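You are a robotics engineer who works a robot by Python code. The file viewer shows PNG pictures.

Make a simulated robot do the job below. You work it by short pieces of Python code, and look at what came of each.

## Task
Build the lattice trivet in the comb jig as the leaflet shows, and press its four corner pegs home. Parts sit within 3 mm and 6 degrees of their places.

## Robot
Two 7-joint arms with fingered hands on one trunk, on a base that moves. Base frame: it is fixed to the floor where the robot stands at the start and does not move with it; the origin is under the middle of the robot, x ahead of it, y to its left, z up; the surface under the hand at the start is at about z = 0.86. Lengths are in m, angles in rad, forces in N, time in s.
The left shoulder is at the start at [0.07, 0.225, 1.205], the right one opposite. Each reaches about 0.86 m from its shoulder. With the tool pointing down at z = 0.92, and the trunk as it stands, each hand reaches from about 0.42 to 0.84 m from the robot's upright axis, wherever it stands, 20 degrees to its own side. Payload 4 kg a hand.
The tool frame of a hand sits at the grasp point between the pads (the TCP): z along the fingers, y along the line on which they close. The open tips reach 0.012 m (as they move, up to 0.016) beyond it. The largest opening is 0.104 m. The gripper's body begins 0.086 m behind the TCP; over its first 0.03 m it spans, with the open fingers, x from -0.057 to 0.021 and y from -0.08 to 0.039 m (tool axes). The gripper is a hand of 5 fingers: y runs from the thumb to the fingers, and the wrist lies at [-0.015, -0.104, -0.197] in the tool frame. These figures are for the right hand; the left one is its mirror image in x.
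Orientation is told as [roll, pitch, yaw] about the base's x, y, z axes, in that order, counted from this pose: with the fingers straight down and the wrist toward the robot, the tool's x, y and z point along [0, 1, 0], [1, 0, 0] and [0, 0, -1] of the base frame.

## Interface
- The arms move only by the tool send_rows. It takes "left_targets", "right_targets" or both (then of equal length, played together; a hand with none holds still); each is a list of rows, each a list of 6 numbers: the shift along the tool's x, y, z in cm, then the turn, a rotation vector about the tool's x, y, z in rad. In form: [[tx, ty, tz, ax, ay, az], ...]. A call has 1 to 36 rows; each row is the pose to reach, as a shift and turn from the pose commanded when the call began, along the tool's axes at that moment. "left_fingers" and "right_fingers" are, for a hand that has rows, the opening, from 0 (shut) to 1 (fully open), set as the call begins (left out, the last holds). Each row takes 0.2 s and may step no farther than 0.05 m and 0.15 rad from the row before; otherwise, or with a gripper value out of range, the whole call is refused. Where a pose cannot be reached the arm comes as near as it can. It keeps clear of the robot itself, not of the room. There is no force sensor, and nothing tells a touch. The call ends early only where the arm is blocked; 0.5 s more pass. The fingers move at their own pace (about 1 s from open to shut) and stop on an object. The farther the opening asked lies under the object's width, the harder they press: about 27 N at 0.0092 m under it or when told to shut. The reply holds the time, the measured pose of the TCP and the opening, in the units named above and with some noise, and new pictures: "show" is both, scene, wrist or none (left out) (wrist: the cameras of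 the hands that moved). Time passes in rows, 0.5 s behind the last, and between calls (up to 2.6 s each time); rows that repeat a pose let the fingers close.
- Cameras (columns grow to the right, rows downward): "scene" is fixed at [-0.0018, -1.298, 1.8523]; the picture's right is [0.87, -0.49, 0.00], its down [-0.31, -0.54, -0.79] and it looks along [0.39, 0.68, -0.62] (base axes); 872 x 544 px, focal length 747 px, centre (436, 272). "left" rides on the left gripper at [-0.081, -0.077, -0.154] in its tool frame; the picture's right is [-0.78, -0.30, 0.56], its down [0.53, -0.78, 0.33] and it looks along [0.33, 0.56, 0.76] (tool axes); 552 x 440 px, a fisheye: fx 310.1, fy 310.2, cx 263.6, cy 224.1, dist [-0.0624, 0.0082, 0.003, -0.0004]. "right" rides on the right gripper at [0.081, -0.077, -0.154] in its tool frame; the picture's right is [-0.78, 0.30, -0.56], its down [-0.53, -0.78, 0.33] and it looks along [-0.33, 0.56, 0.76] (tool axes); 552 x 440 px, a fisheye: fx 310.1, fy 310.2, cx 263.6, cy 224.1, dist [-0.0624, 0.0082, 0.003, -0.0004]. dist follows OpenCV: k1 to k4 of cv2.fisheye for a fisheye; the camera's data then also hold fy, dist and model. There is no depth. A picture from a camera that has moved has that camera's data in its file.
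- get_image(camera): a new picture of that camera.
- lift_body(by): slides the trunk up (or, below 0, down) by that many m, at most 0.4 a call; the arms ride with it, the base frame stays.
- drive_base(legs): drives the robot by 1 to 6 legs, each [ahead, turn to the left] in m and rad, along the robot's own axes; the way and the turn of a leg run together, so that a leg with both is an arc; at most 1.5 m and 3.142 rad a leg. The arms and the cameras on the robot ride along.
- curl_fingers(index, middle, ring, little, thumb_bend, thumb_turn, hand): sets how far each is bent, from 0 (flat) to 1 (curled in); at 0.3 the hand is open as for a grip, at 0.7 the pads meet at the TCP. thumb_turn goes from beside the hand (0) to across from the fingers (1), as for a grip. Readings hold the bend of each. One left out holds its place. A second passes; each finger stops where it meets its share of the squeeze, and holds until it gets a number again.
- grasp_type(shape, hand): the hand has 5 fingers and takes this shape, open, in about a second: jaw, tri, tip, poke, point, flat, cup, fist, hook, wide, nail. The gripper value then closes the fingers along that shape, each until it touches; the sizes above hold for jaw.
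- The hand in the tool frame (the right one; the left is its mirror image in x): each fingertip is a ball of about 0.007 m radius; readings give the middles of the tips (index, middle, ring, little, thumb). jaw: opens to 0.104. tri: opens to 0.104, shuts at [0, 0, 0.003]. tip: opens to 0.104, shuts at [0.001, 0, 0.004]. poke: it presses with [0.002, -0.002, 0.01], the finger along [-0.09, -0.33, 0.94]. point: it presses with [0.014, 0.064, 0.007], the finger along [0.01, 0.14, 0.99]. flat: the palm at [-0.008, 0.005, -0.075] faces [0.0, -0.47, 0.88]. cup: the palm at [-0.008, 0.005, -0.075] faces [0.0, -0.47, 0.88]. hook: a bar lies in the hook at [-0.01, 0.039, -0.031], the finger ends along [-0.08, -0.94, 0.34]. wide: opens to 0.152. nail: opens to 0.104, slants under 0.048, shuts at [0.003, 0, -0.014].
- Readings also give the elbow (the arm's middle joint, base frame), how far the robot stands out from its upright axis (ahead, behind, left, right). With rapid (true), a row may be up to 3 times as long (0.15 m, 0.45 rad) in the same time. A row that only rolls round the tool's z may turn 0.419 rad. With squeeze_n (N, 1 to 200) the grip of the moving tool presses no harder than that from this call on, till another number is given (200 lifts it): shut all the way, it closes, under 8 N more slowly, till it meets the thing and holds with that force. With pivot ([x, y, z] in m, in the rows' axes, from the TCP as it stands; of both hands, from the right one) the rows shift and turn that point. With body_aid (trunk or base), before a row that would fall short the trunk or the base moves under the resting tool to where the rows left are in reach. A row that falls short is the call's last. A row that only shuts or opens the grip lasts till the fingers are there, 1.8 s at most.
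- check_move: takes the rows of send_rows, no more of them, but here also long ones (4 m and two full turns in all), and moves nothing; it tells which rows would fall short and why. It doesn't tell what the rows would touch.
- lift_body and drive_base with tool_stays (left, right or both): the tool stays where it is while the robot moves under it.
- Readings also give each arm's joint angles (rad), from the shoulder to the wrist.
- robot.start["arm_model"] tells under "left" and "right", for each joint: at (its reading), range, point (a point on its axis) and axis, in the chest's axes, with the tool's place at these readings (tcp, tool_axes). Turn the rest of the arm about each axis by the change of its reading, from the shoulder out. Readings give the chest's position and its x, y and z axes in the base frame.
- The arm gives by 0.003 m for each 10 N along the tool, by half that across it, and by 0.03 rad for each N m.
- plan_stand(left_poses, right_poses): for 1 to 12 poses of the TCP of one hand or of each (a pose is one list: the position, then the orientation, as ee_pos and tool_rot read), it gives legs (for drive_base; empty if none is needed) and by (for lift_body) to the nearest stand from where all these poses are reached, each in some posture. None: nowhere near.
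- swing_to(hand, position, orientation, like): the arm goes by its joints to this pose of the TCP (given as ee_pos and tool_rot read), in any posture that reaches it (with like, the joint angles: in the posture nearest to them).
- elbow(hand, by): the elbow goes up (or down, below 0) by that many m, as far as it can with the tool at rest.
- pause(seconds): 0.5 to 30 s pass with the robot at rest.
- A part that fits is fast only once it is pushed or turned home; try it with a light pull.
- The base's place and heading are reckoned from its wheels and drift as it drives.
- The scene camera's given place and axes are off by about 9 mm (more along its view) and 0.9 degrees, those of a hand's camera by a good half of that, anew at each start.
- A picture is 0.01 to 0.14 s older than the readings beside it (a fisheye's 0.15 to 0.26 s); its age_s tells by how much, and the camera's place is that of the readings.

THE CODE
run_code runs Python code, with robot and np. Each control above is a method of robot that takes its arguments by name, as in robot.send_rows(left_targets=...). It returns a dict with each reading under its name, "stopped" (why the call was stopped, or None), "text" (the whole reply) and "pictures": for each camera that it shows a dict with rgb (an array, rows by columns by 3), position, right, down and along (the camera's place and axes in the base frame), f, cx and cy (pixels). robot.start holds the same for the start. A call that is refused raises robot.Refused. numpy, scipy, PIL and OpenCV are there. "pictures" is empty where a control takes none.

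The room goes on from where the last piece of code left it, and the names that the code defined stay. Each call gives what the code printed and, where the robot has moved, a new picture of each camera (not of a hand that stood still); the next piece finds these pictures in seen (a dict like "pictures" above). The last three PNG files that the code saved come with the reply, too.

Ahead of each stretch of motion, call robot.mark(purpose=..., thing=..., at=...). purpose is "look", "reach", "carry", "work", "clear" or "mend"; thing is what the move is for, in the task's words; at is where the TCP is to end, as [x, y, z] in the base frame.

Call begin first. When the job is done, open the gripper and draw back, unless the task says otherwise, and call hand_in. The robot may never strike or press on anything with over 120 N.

Request:
begin()

```text
The code runs in /workdir/runs/start0.
time: 0.0
left_ee_pos: [0.5423, -0.0583, 1.1915]
left_tool_rot: [0.0, 0.001, 0.001]
left_gripper_width: 0.1037
left_shape: jaw
left_bend: [0.3, 0.3, 0.3, 0.3, 0.3, 0.97]
left_fingertips: [[-0.0061, 0.0583, 0.0027], [0.0109, 0.0591, 0.0042], [0.028, 0.0605, 0.0], [0.0431, 0.0573, -0.0196], [-0.0001, -0.058, 0.0021]]
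left_joint angles: [1.553, -0.002, -0.953, 1.52, 0.787, -2.011, 1.119]
left_elbow: [0.4002, 0.2087, 1.2101]
right_ee_pos: [0.3476, -0.5016, 1.1789]
right_tool_rot: [0.0, 0.0, 0.001]
right_gripper_width: 0.1037
right_shape: jaw
right_bend: [0.3, 0.3, 0.3, 0.3, 0.3, 0.97]
right_fingertips: [[0.0058, 0.0576, 0.0033], [-0.0113, 0.0593, 0.0045], [-0.0281, 0.0592, -0.0002], [-0.0429, 0.0571, -0.019], [-0.0004, -0.0595, 0.002]]
right_joint angles: [-0.023, 1.239, 0.997, 1.998, 1.449, -1.946, 0.155]
right_elbow: [0.0773, -0.5428, 1.1139]
trunk travel left (down, up): [-0.7, 0.24]
robot x, y, heading: [-0.0, -0.0016, -0.003]
stands out: [0.619, 0.27, 0.308, 0.604]
chest position: [0.0004, -0.0004, 1.2048]
chest axes: [[1.0, 0.0, -0.0002], [0.0, 1.0, 0.0002], [0.0002, -0.0002, 1.0]]
at 0 s; pictures: scene, right, left
```

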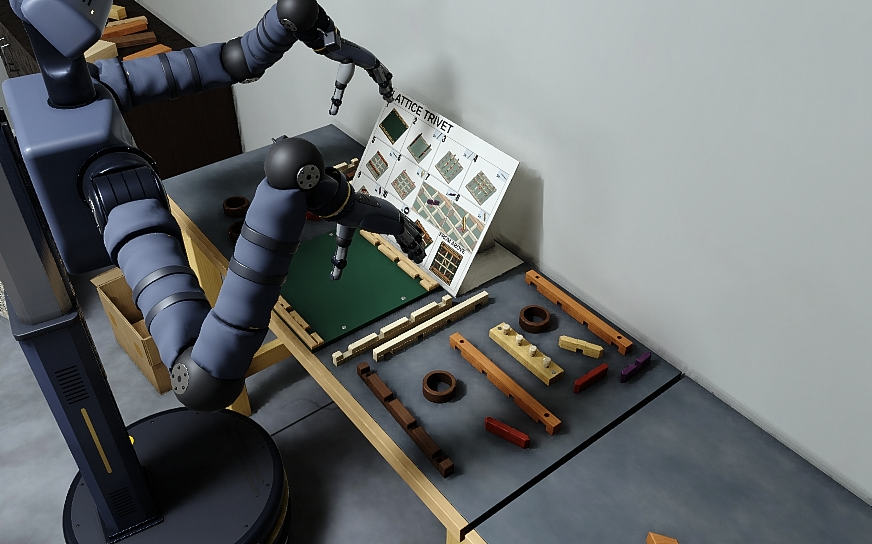

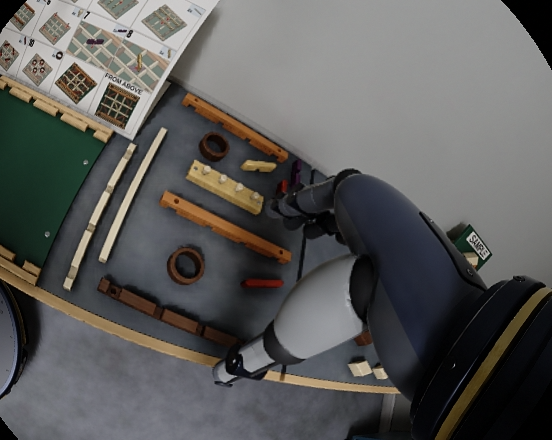

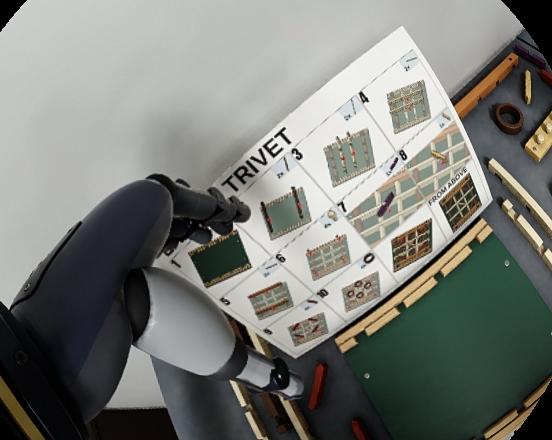

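```python
import cv2, numpy as np
from PIL import Image
S=robot.start
print(S.keys())
for k,v in S['pictures'].items():
    print(k,{a:b for a,b in v.items() if a!='rgb'})
print(S['arm_model'])
def crop(p,box,s,name):
    im=Image.fromarray(p['rgb'] if isinstance(p,dict) else p).crop(box)
    im=im.resize((int(im.width*s),int(im.height*s)),Image.LANCZOS); im.save(name)
P=S['pictures']
crop(P['scene'],(330,80,550,310),5,'a.png')
crop(P['left'],(150,10,510,370),3.5,'b.png')
crop(P['scene'],(300,240,700,500),3.5,'c.png')
```

```text
dict_keys(['stopped', 'text', 'time', 'left_ee_pos', 'left_tool_rot', 'left_gripper_width', 'left_shape', 'left_bend', 'left_fingertips', 'left_joint angles', 'left_elbow', 'right_ee_pos', 'right_tool_rot', 'right_gripper_width', 'right_shape', 'right_bend', 'right_fingertips', 'right_joint angles', 'right_elbow', 'trunk travel left (down, up)', 'robot x, y, heading', 'stands out', 'chest position', 'chest axes', 'pictures', 'arm_model'])
scene {'position': array([-1.8000e-03, -1.2980e+00,  1.8523e+00]), 'right': array([ 0.8691, -0.4947,  0.    ]), 'down': array([-0.3051, -0.536 , -0.7872]), 'along': array([ 0.3894,  0.6841, -0.6168]), 'f': 747.3, 'cx': 436.0, 'cy': 272.0, 'age_s': 0.065}
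right {'position': array([ 0.271 , -0.4225,  1.3335]), 'right': array([ 0.2979, -0.7757,  0.5564]), 'down': array([-0.7771, -0.5356, -0.3307]), 'along': array([ 0.5545, -0.3337, -0.7624]), 'f': 310.1, 'cx': 263.6, 'cy': 224.1, 'fy': 310.2, 'dist': array([-0.0624,  0.0082,  0.003 , -0.0004]), 'model': 'fisheye', 'age_s': 0.168}
left {'position': array([ 0.467 , -0.1406,  1.3455]), 'right': array([-0.2979, -0.7765, -0.5553]), 'down': array([-0.7759,  0.5357, -0.333 ]), 'along': array([ 0.556 ,  0.3317, -0.7621]), 'f': 310.1, 'cx': 263.6, 'cy': 224.1, 'fy': 310.2, 'dist': array([-0.0624,  0.0082,  0.003 , -0.0004]), 'model': 'fisheye', 'age_s': 0.235}
{'left': {'at': [1.55247, -0.0014, -0.95243, 1.52001, 0.78732, -2.0101, 1.11806], 'range': [[-1.15192, 2.96706], [-0.40143, 2.56563], [-2.56563, 2.56563], [0.03491, 2.51327], [-2.86234, 2.86234], [-2.00713, 2.00713], [-3.00197, 3.00197]], 'point': [[0.0698, 0.1553, 0.0], [0.0698, 0.2253, 0.0], [0.1688, 0.2251, -0.0018], [0.3999, 0.2085, 0.0056], [0.4259, 0.1286, 0.062], [0.4386, -0.0429, 0.1839], [0.4717, -0.0429, 0.14]], 'axis': [[0.0, -1.0, 0.0002], [0.0181, 0.0002, 0.9998], [-0.9998, 0.0013, 0.0181], [-0.0155, -0.5798, -0.8146], [-0.0602, 0.8137, -0.5781], [-0.7181, -0.4376, -0.5412], [-0.6019, 0.0001, 0.7986]], 'slides': [False, False, False, False, False, False, False], 'tcp': [0.543, -0.058, -0.0133], 'tool_axes': [[-0.0001, 1.0, -0.0002], [1.0, 0.0001, 0.0001], [0.0001, -0.0002, -1.0]]}, 'right': {'at': [-0.02304, 1.24006, 0.99641, 1.99858, 1.44897, -1.94534, 0.15568], 'range': [[-1.15192, 2.96706], [-0.40143, 2.56563], [-2.56563, 2.56563], [0.03491, 2.51327], [-2.86234, 2.86234], [-2.00713, 2.00713], [-3.00197, 3.00197]], 'point': [[0.0698, -0.1547, 0.0001], [0.0698, -0.2247, 0.0001], [0.0691, -0.3184, -0.032], [0.0786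, -0.5423, -0.0913], [0.1341, -0.5475, -0.0068], [0.2424, -0.517, 0.1714], [0.2755, -0.517, 0.1275]], 'axis': [[0.0, -1.0, 0.0002], [-0.9997, 0.0, 0.0228], [-0.0074, -0.9459, -0.3244], [-0.8275, -0.1763, 0.533], [0.5139, 0.1445, 0.8456], [0.1238, -0.9879, 0.0935], [0.602, -0.0002, -0.7985]], 'slides': [False, False, False, False, False, False, False], 'tcp': [0.3469, -0.502, -0.0258], 'tool_axes': [[0.0, 1.0, -0.0002], [1.0, 0.0, 0.0002], [0.0002, -0.0002, -1.0]]}}
at 0 s; pictures: a.png, b.png, c.png
```

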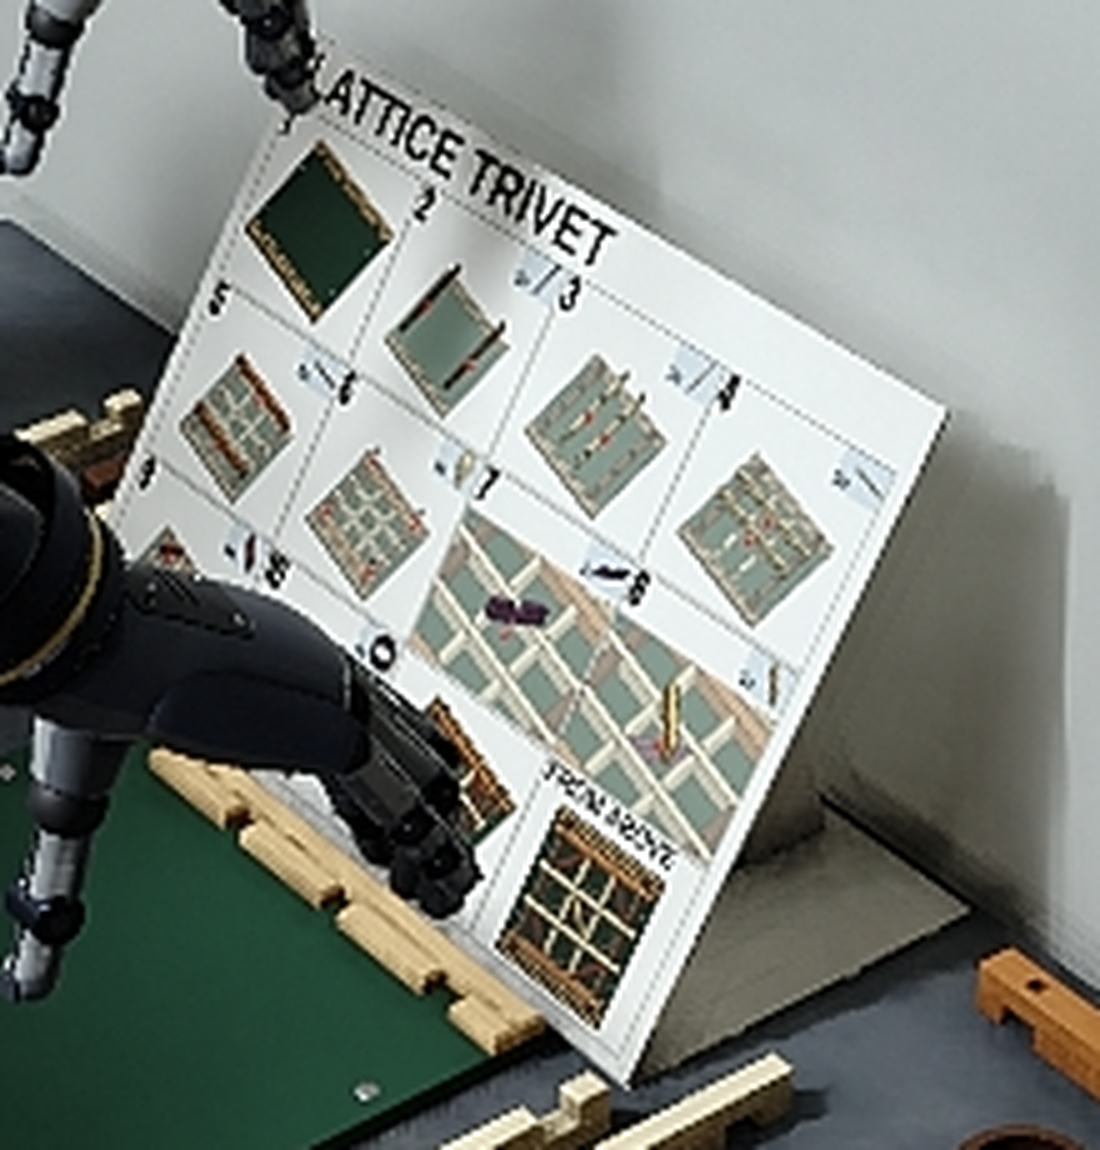

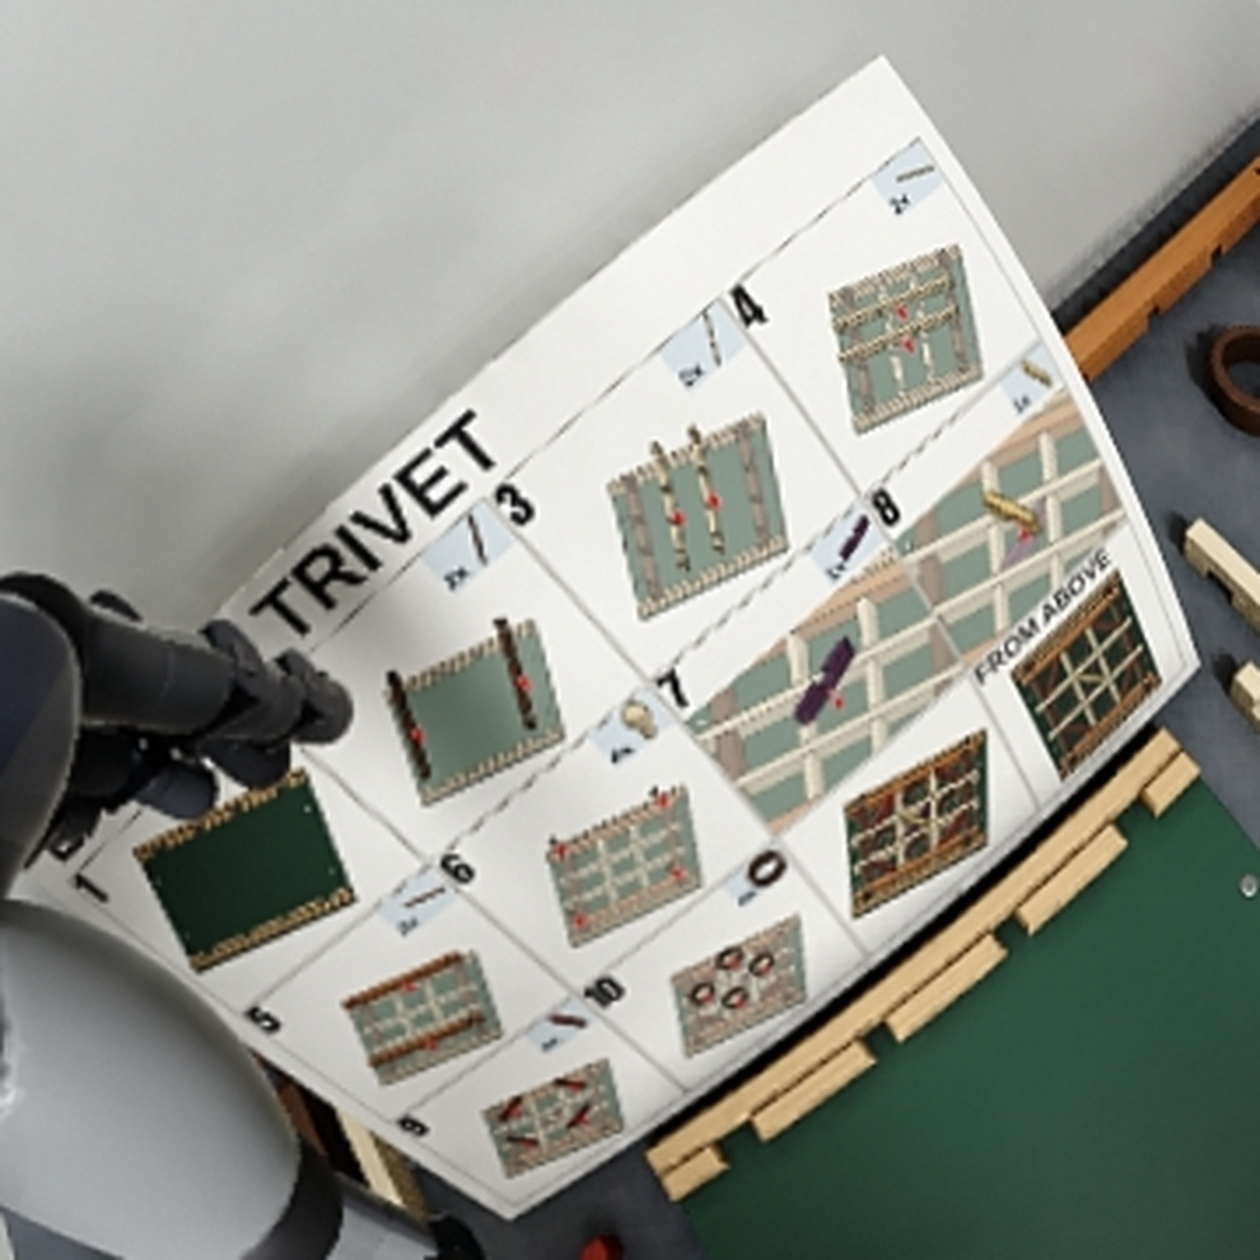

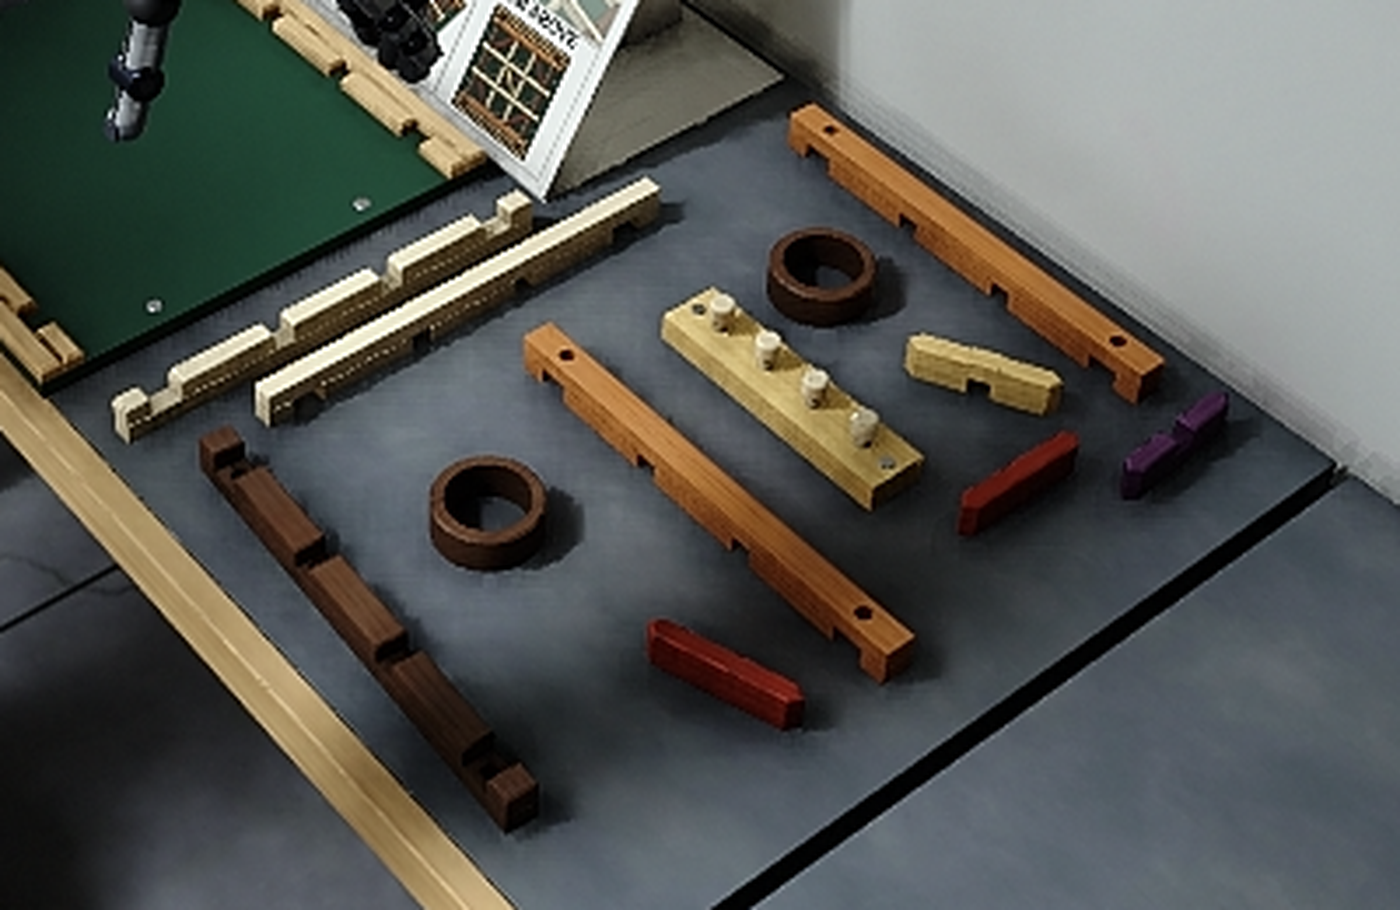

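```python
import time
from scipy.spatial.transform import Rotation as Rot
def camR(p): 
    R=np.stack([p['right'],p['down'],p['along']],1).astype(float)
    u,s,vt=np.linalg.svd(R); return u@vt
def proj(p,X):
    X=np.asarray(X,float); sh=X.shape[:-1]
    Y=(X.reshape(-1,3)-p['position'])@camR(p)
    if 'dist' in p:
        r=np.hypot(Y[:,0],Y[:,1])+1e-12; th=np.arctan2(r,Y[:,2]); k=p['dist']
        td=th*(1+k[0]*th**2+k[1]*th**4+k[2]*th**6+k[3]*th**8)
        u=p['f']*td*Y[:,0]/r+p['cx']; v=p['fy']*td*Y[:,1]/r+p['cy']
    else:
        u=p['f']*Y[:,0]/Y[:,2]+p['cx']; v=p['f']*Y[:,1]/Y[:,2]+p['cy']
    return np.stack([u,v],-1).reshape(sh+(2,))
def ray(p,uv):
    uv=np.asarray(uv,float); sh=uv.shape[:-1]; uv=uv.reshape(-1,2)
    x=(uv[:,0]-p['cx'])/p['f']; y=(uv[:,1]-p['cy'])/p.get('fy',p['f'])
    if 'dist' in p:
        td=np.hypot(x,y)+1e-12; th=td.copy(); k=p['dist']
        for i in range(12):
            fv=th*(1+k[0]*th**2+k[1]*th**4+k[2]*th**6+k[3]*th**8)-td
            th-=fv/(1+3*k[0]*th**2+5*k[1]*th**4+7*k[2]*th**6+9*k[3]*th**8)
        d=np.stack([np.sin(th)*x/td,np.sin(th)*y/td,np.cos(th)],-1)
    else:
        d=np.stack([x,y,np.ones_like(x)],-1); d/=np.linalg.norm(d,axis=1)[:,None]
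    return (d@camR(p).T).reshape(sh+(3,))
def onz(p,uv,z):
    d=ray(p,uv); t=(z-p['position'][2])/d[...,2]
    return p['position']+d*t[...,None]
def avg(cam,n=6):
    ps=[]
    for i in range(n):
        r=robot.get_image(camera=cam)
        ps.append(r['pictures'][cam])
    q=dict(ps[-1]); q['rgb']=np.mean([a['rgb'].astype(float) for a in ps],0).round().astype(np.uint8)
    for k in ['position','right','down','along']: q[k]=np.mean([a[k] for a in ps],0)
    q['rd']={k:v for k,v in r.items() if k not in('pictures',)}
    return q
def ortho(p,x0,x1,y0,y1,z,s):
    # up=+x, right=-y ; s px per m
    xs=x1-(np.arange(int((x1-x0)*s))+.5)/s; ys=y1-(np.arange(int((y1-y0)*s))+.5)/s
    X,Y=np.meshgrid(xs,ys,indexing='ij')
    uv=proj(p,np.stack([X,Y,np.full_like(X,z)],-1)).astype(np.float32)
    return cv2.remap(p['rgb'],uv[...,0],uv[...,1],cv2.INTER_CUBIC)
def grid(im,x0,x1,y0,y1,s,st=0.05,col=(0,255,255)):
    im=im.copy(); ov=im.copy()
    for x in np.arange(np.ceil(x0/st)*st,x1,st):
        r=int((x1-x)*s); cv2.line(ov,(0,r),(im.shape[1],r),col,1); cv2.putText(im,'%.3f'%x if st<0.01 else '%.2f'%x,(2,r-2),0,0.45,col,1);cv2.putText(ov,'%.3f'%x if st<0.01 else '%.2f'%x,(2,r-2),0,0.45,col,1)
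    for y in np.arange(np.ceil(y0/st)*st,y1,st):
        c=int((y1-y)*s); cv2.line(ov,(c,0),(c,im.shape[0]),col,1); cv2.putText(im,'%.2f'%y,(c+2,12),0,0.45,col,1);cv2.putText(ov,'%.2f'%y,(c+2,12),0,0.45,col,1)
    return cv2.addWeighted(im,0.7,ov,0.3,0)
def save(im,n): Image.fromarray(im).save(n)
t=time.time()
r=robot.get_image(camera='left'); print(r.keys(), r.get('time'), time.time()-t); print(r['text'])
A0={c:avg(c,8) for c in ['scene','left','right']}
print(A0['left']['rd'].get('time'))
for c,n in zip(['scene','left','right'],'abc'):
    b=(0.25,1.0,-0.8,0.65)
    save(grid(ortho(A0[c],*b,0.86,1100),*b,1100),n+'.png')
```

```text
dict_keys(['stopped', 'text', 'taken', 'pictures']) None 1.424635887145996
taken
None
at 0 s; pictures: a.png, b.png, c.png
```

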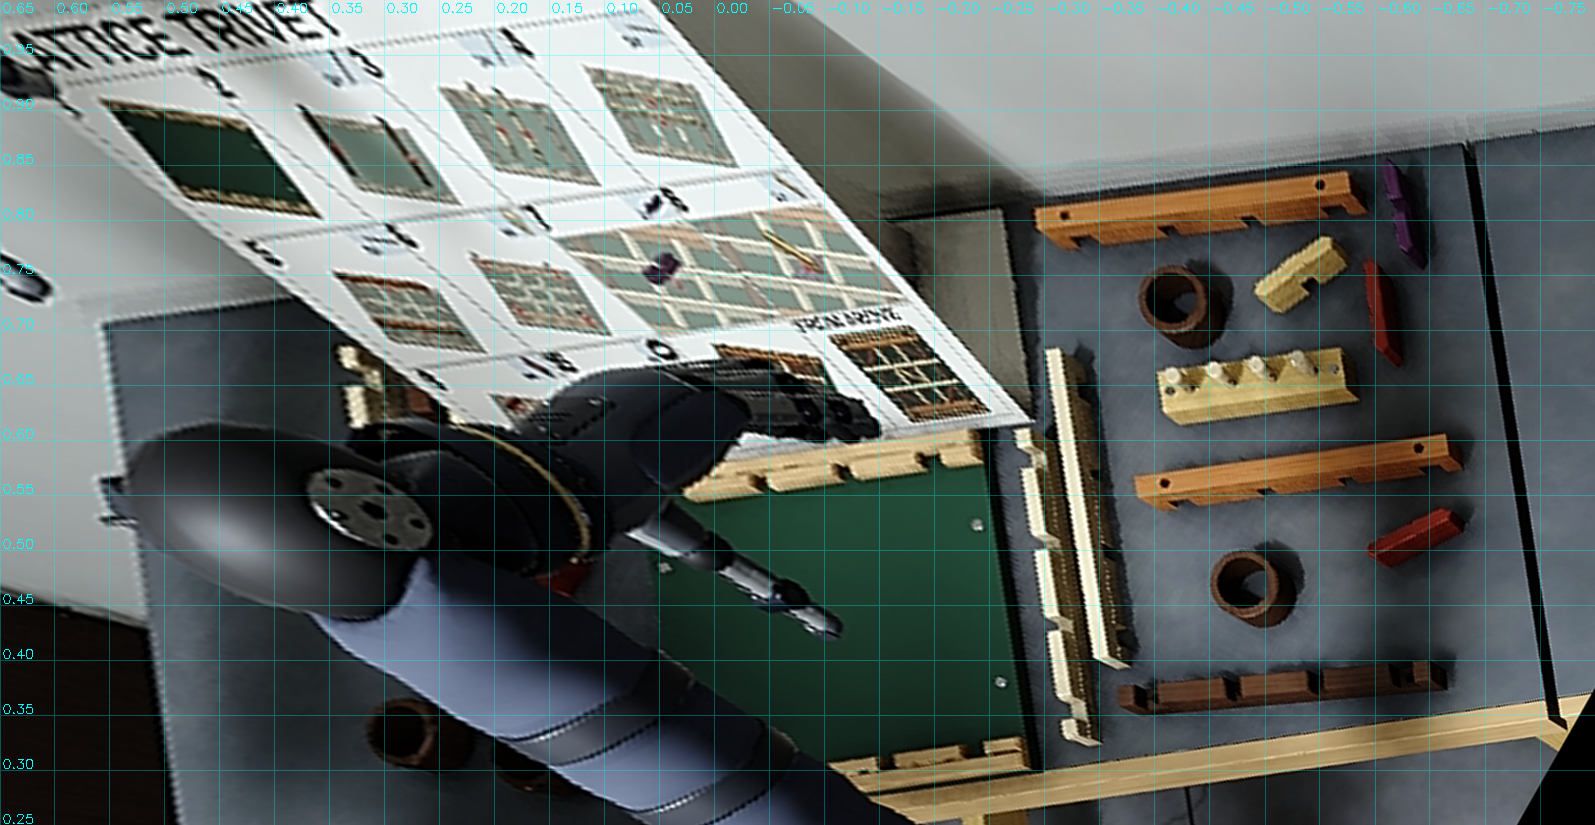

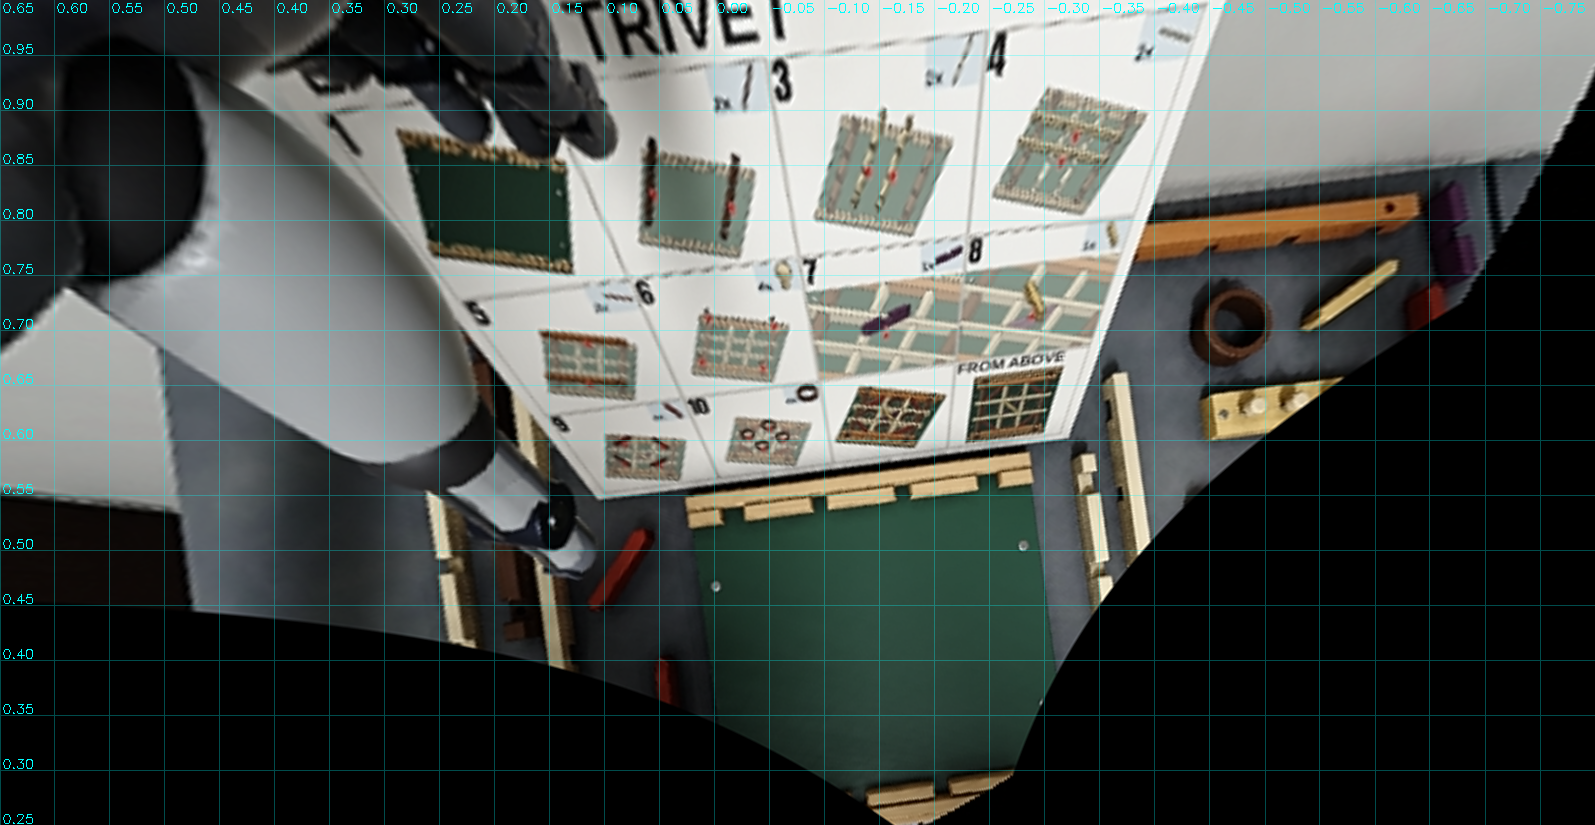

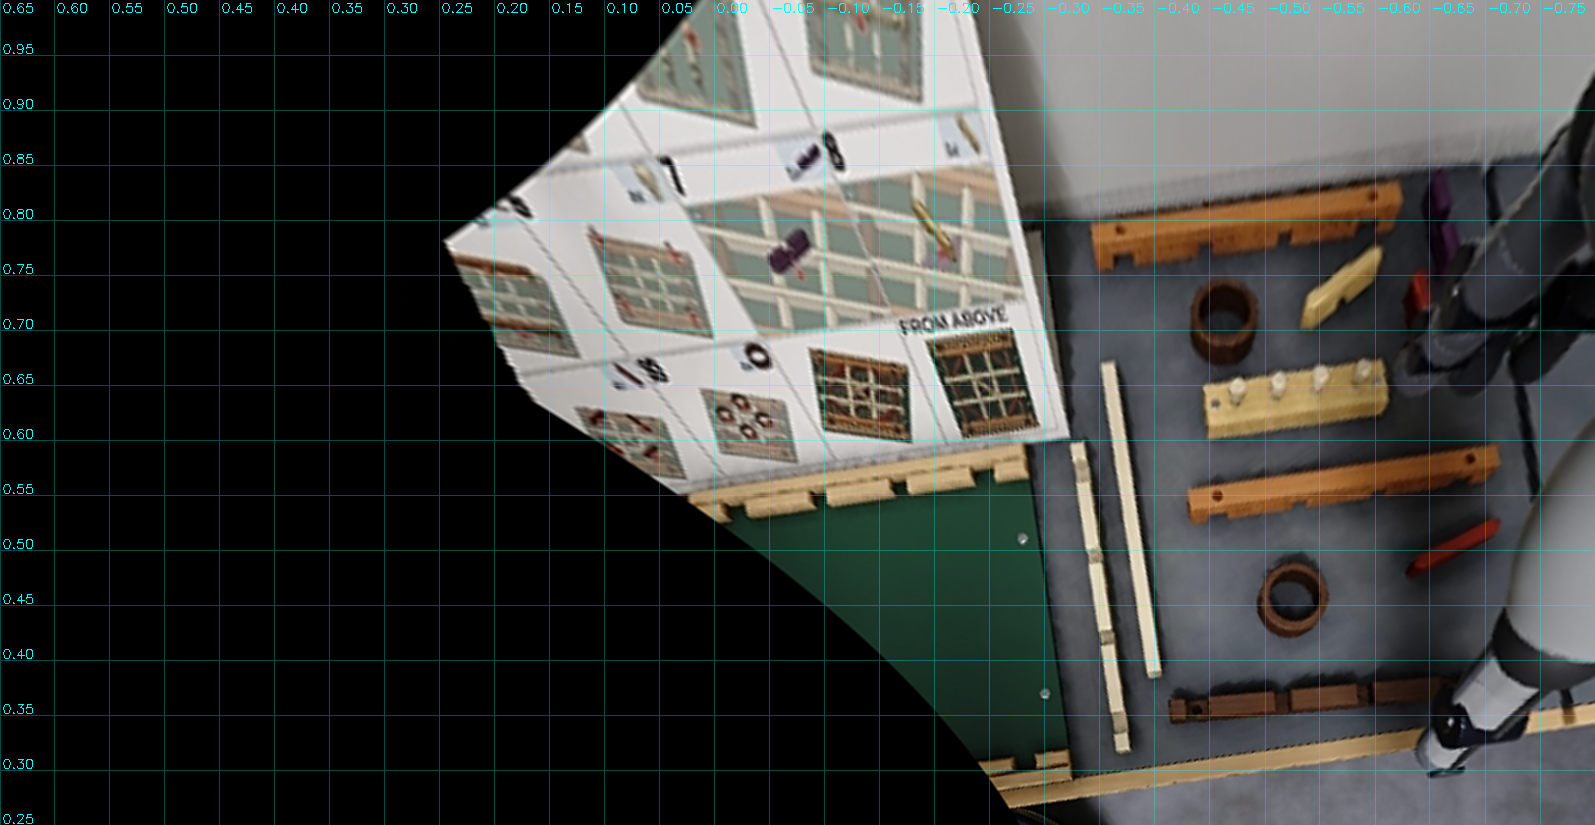

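```python
def tri(obs):
    A=np.zeros((3,3));b=np.zeros(3)
    for p,uv in obs:
        d=ray(p,np.array(uv,float)); M=np.eye(3)-np.outer(d,d); A+=M; b+=M@p['position']
    X=np.linalg.solve(A,b); return X,[np.round(proj(p,X)-uv,1) for p,uv in obs]
L=A0['left'];Rr=A0['right'];Sc=A0['scene']
BL=onz(L,[150+512/3.5,10+1220/3.5],0.86);BR=onz(L,[150+1199/3.5,10+665/3.5],0.86)
print(BL,BR,np.linalg.norm(BL-BR))
print(tri([(L,[150+882/3.5,10+56/3.5]),(Sc,[330+948/5,80+410/5])]))
e1=(BR-BL)/np.linalg.norm(BR-BL)
d=ray(L,np.array([150+882/3.5,10+56/3.5])); t=((BR-L['position'])@e1)/(d@e1); TR=L['position']+t*d; print(TR, np.linalg.norm(TR-BR))
e2=(TR-BR)/np.linalg.norm(TR-BR)
def planeview(p,O,e1,e2,a0,a1,b0,b1,s):
    a=a0+(np.arange(int((a1-a0)*s))+.5)/s; b=b1-(np.arange(int((b1-b0)*s))+.5)/s
    B,Aa=np.meshgrid(b,a,indexing='ij')
    uv=proj(p,O+Aa[...,None]*e1+B[...,None]*e2).astype(np.float32)
    return cv2.remap(p['rgb'],uv[...,0],uv[...,1],cv2.INTER_LANCZOS4)
LEAF=(BL,e1,e2)
save(planeview(L,BL,e1,e2,-0.01,0.44,-0.01,0.33,3400),'a.png')
save(planeview(Rr,BL,e1,e2,0.0,0.44,-0.01,0.25,3400),'b.png')
```

```text
[0.54411025 0.10407017 0.86      ] [ 0.60101385 -0.32083063  0.86      ] 0.4286941858312833
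(array([ 0.7462436 , -0.29662766,  1.13777733]), [array([-4. , -4.6]), array([-2. ,  3.2])])
[ 0.74871941 -0.30104959  1.12700217] 0.3057750496140208
at 0 s; pictures: a.png, b.png
```

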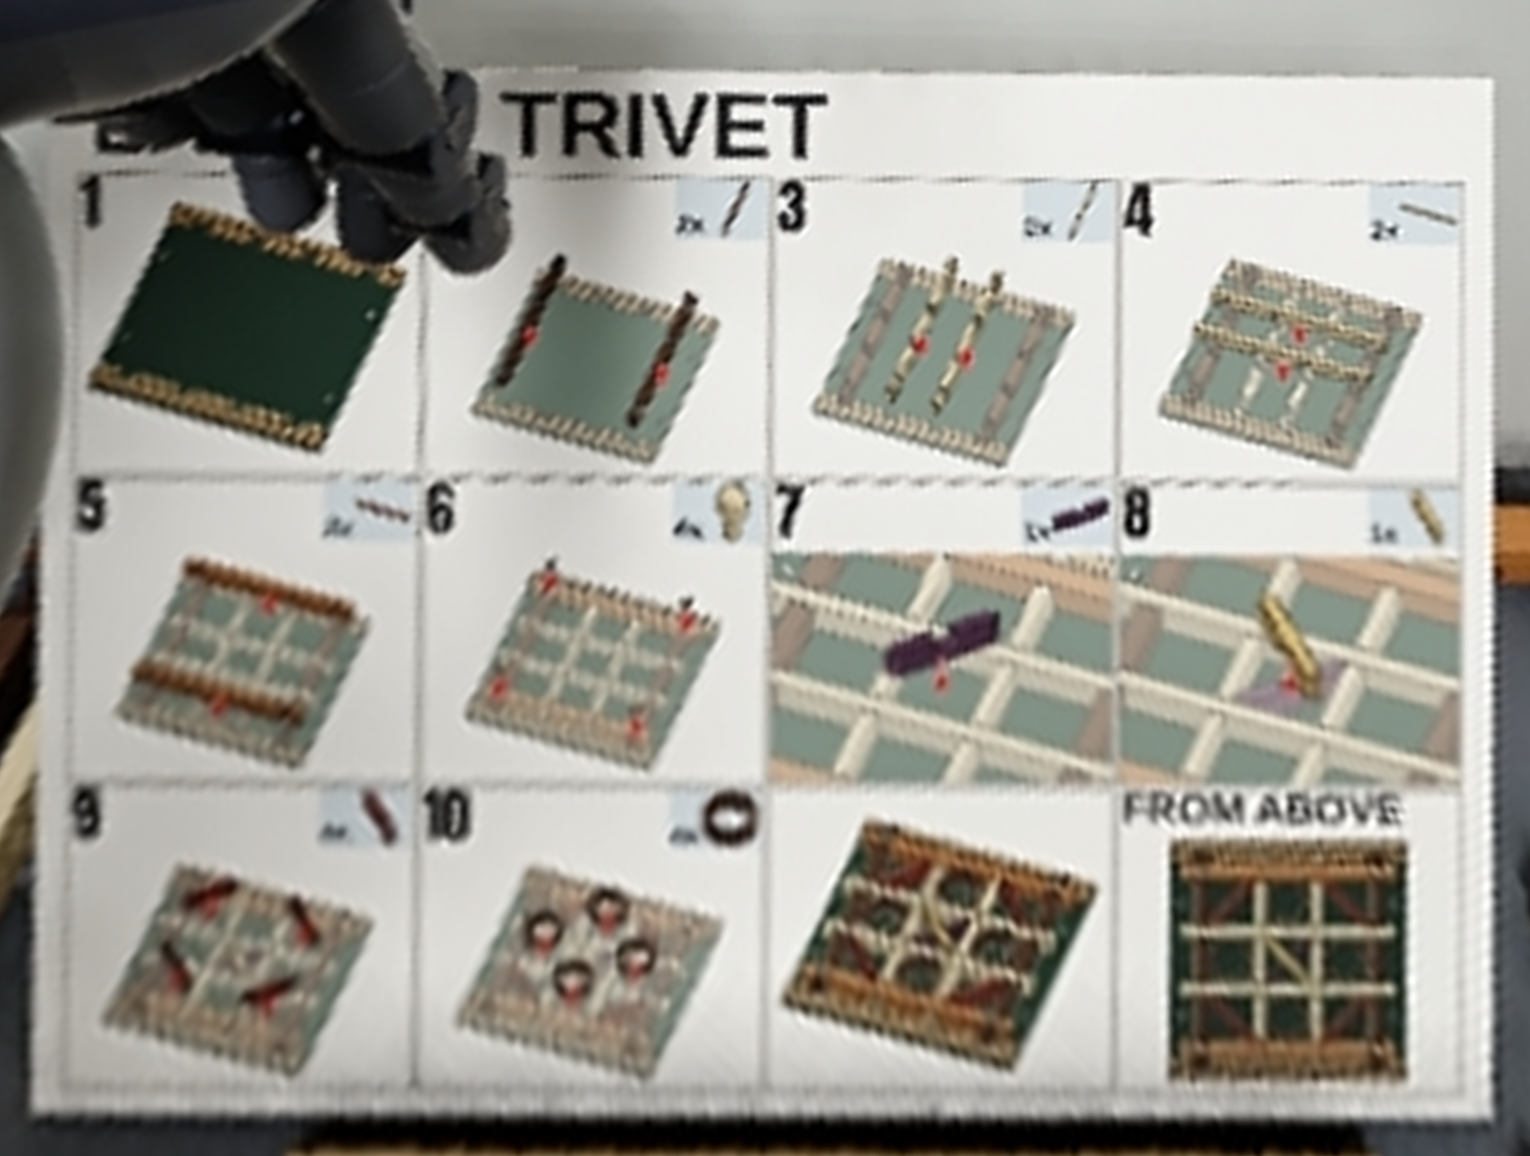

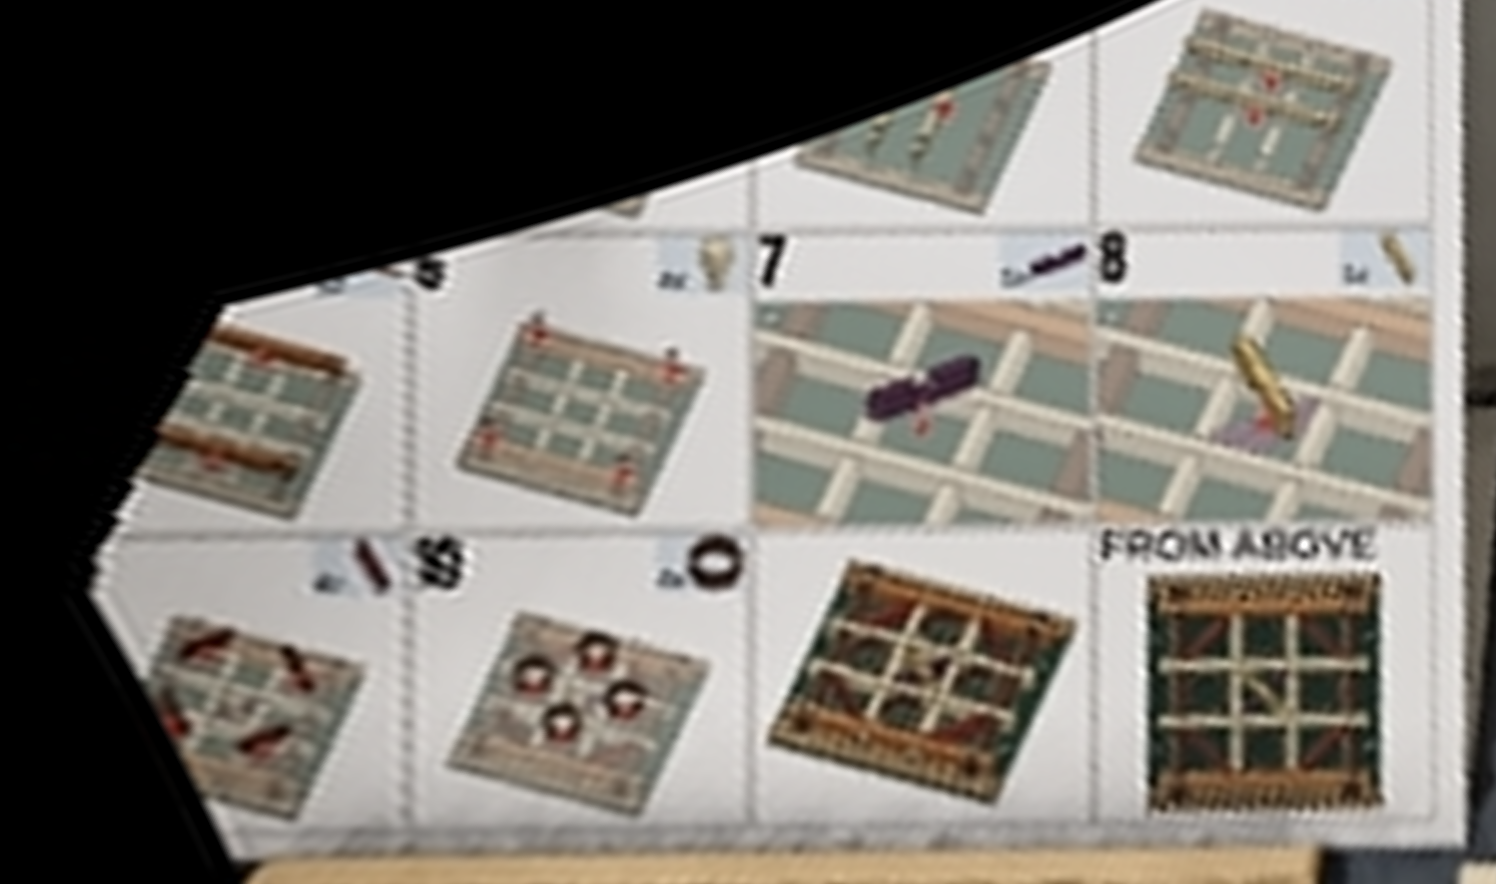

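```python
import os
print(os.cpu_count())
ps=[robot.get_image(camera='right')['pictures']['right'] for i in range(5)]
for p in ps: print(p['position'],p['along'],p['right'],p['age_s'])
print([m for m in dir(robot) if not m.startswith('_')])
R0=np.array([[0,1,0],[1,0,0],[0,0,-1.]]).T
def rpy2R(rpy): return Rot.from_euler('xyz',rpy).as_matrix()@R0
def R2rpy(R): return Rot.from_matrix(R@R0.T).as_euler('xyz')
AM=S['arm_model']
def rodr(a,t):
    K=np.array([[0,-a[2],a[1]],[a[2],0,-a[0]],[-a[1],a[0],0]]); return np.eye(3)+np.sin(t)*K+(1-np.cos(t))*K@K
AMn={h:dict(at=np.array(m['at']),rg=np.array(m['range']),pt=np.array(m['point']),ax=np.array(m['axis'])/np.linalg.norm(m['axis'],axis=1)[:,None],tcp=np.array(m['tcp']),R=np.array(m['tool_axes']).T) for h,m in AM.items()}
def fk(h,q):
    m=AMn[h]; R=np.eye(3); t=np.zeros(3); pts=[];axs=[]
    for i in range(7):
        p=R@m['pt'][i]+t; a=R@m['ax'][i]; pts.append(p);axs.append(a)
        Q=rodr(a,q[i]-m['at'][i]); R=Q@R; t=Q@(t-p)+p
    return R@m['tcp']+t,R@m['R'],np.array(pts),np.array(axs)
print(fk('right',S['right_joint angles'])[:2])
print(robot.check_move(right_targets=[[0,0,10,0,0,0]]))
crop(A0['scene'],(0,0,436,272),3.5,'a.png');crop(A0['scene'],(0,200,436,544),3,'b.png');crop(A0['right'],(160,100,552,440),3.5,'c.png')
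```

```text
2
[ 0.271  -0.4225  1.3335] [ 0.5545 -0.3337 -0.7624] [ 0.2979 -0.7757  0.5564] 0.168
[ 0.271  -0.4225  1.3335] [ 0.5545 -0.3337 -0.7624] [ 0.2979 -0.7757  0.5564] 0.168
[ 0.271  -0.4225  1.3335] [ 0.5545 -0.3337 -0.7624] [ 0.2979 -0.7757  0.5564] 0.168
[ 0.271  -0.4225  1.3335] [ 0.5545 -0.3337 -0.7624] [ 0.2979 -0.7757  0.5564] 0.168
[ 0.271  -0.4225  1.3335] [ 0.5545 -0.3337 -0.7624] [ 0.2979 -0.7757  0.5564] 0.168
['Refused', 'start']
(array([ 0.34673775, -0.50218745, -0.02601104]), array([[ 1.76745225e-05,  1.00000002e+00,  3.93710549e-05],
       [ 9.99999650e-01, -1.77483747e-05,  8.59991977e-04],
       [ 8.59992656e-04,  3.93558052e-05, -9.99999669e-01]]))
{'stopped': None, 'text': 'every row is in reach\nright fingertips at the last pose, as now bent (base frame): [[0.405, -0.496, 1.076], [0.406, -0.513, 1.075], [0.406, -0.53, 1.079], [0.404, -0.545, 1.098], [0.288, -0.502, 1.077]]', 'every row is in reach': '', 'right fingertips at the last pose, as now bent (base frame)': [[0.405, -0.496, 1.076], [0.406, -0.513, 1.075], [0.406, -0.53, 1.079], [0.404, -0.545, 1.098], [0.288, -0.502, 1.077]], 'pictures': {}}
at 0 s; pictures: scene, a.png, b.png, c.png
```

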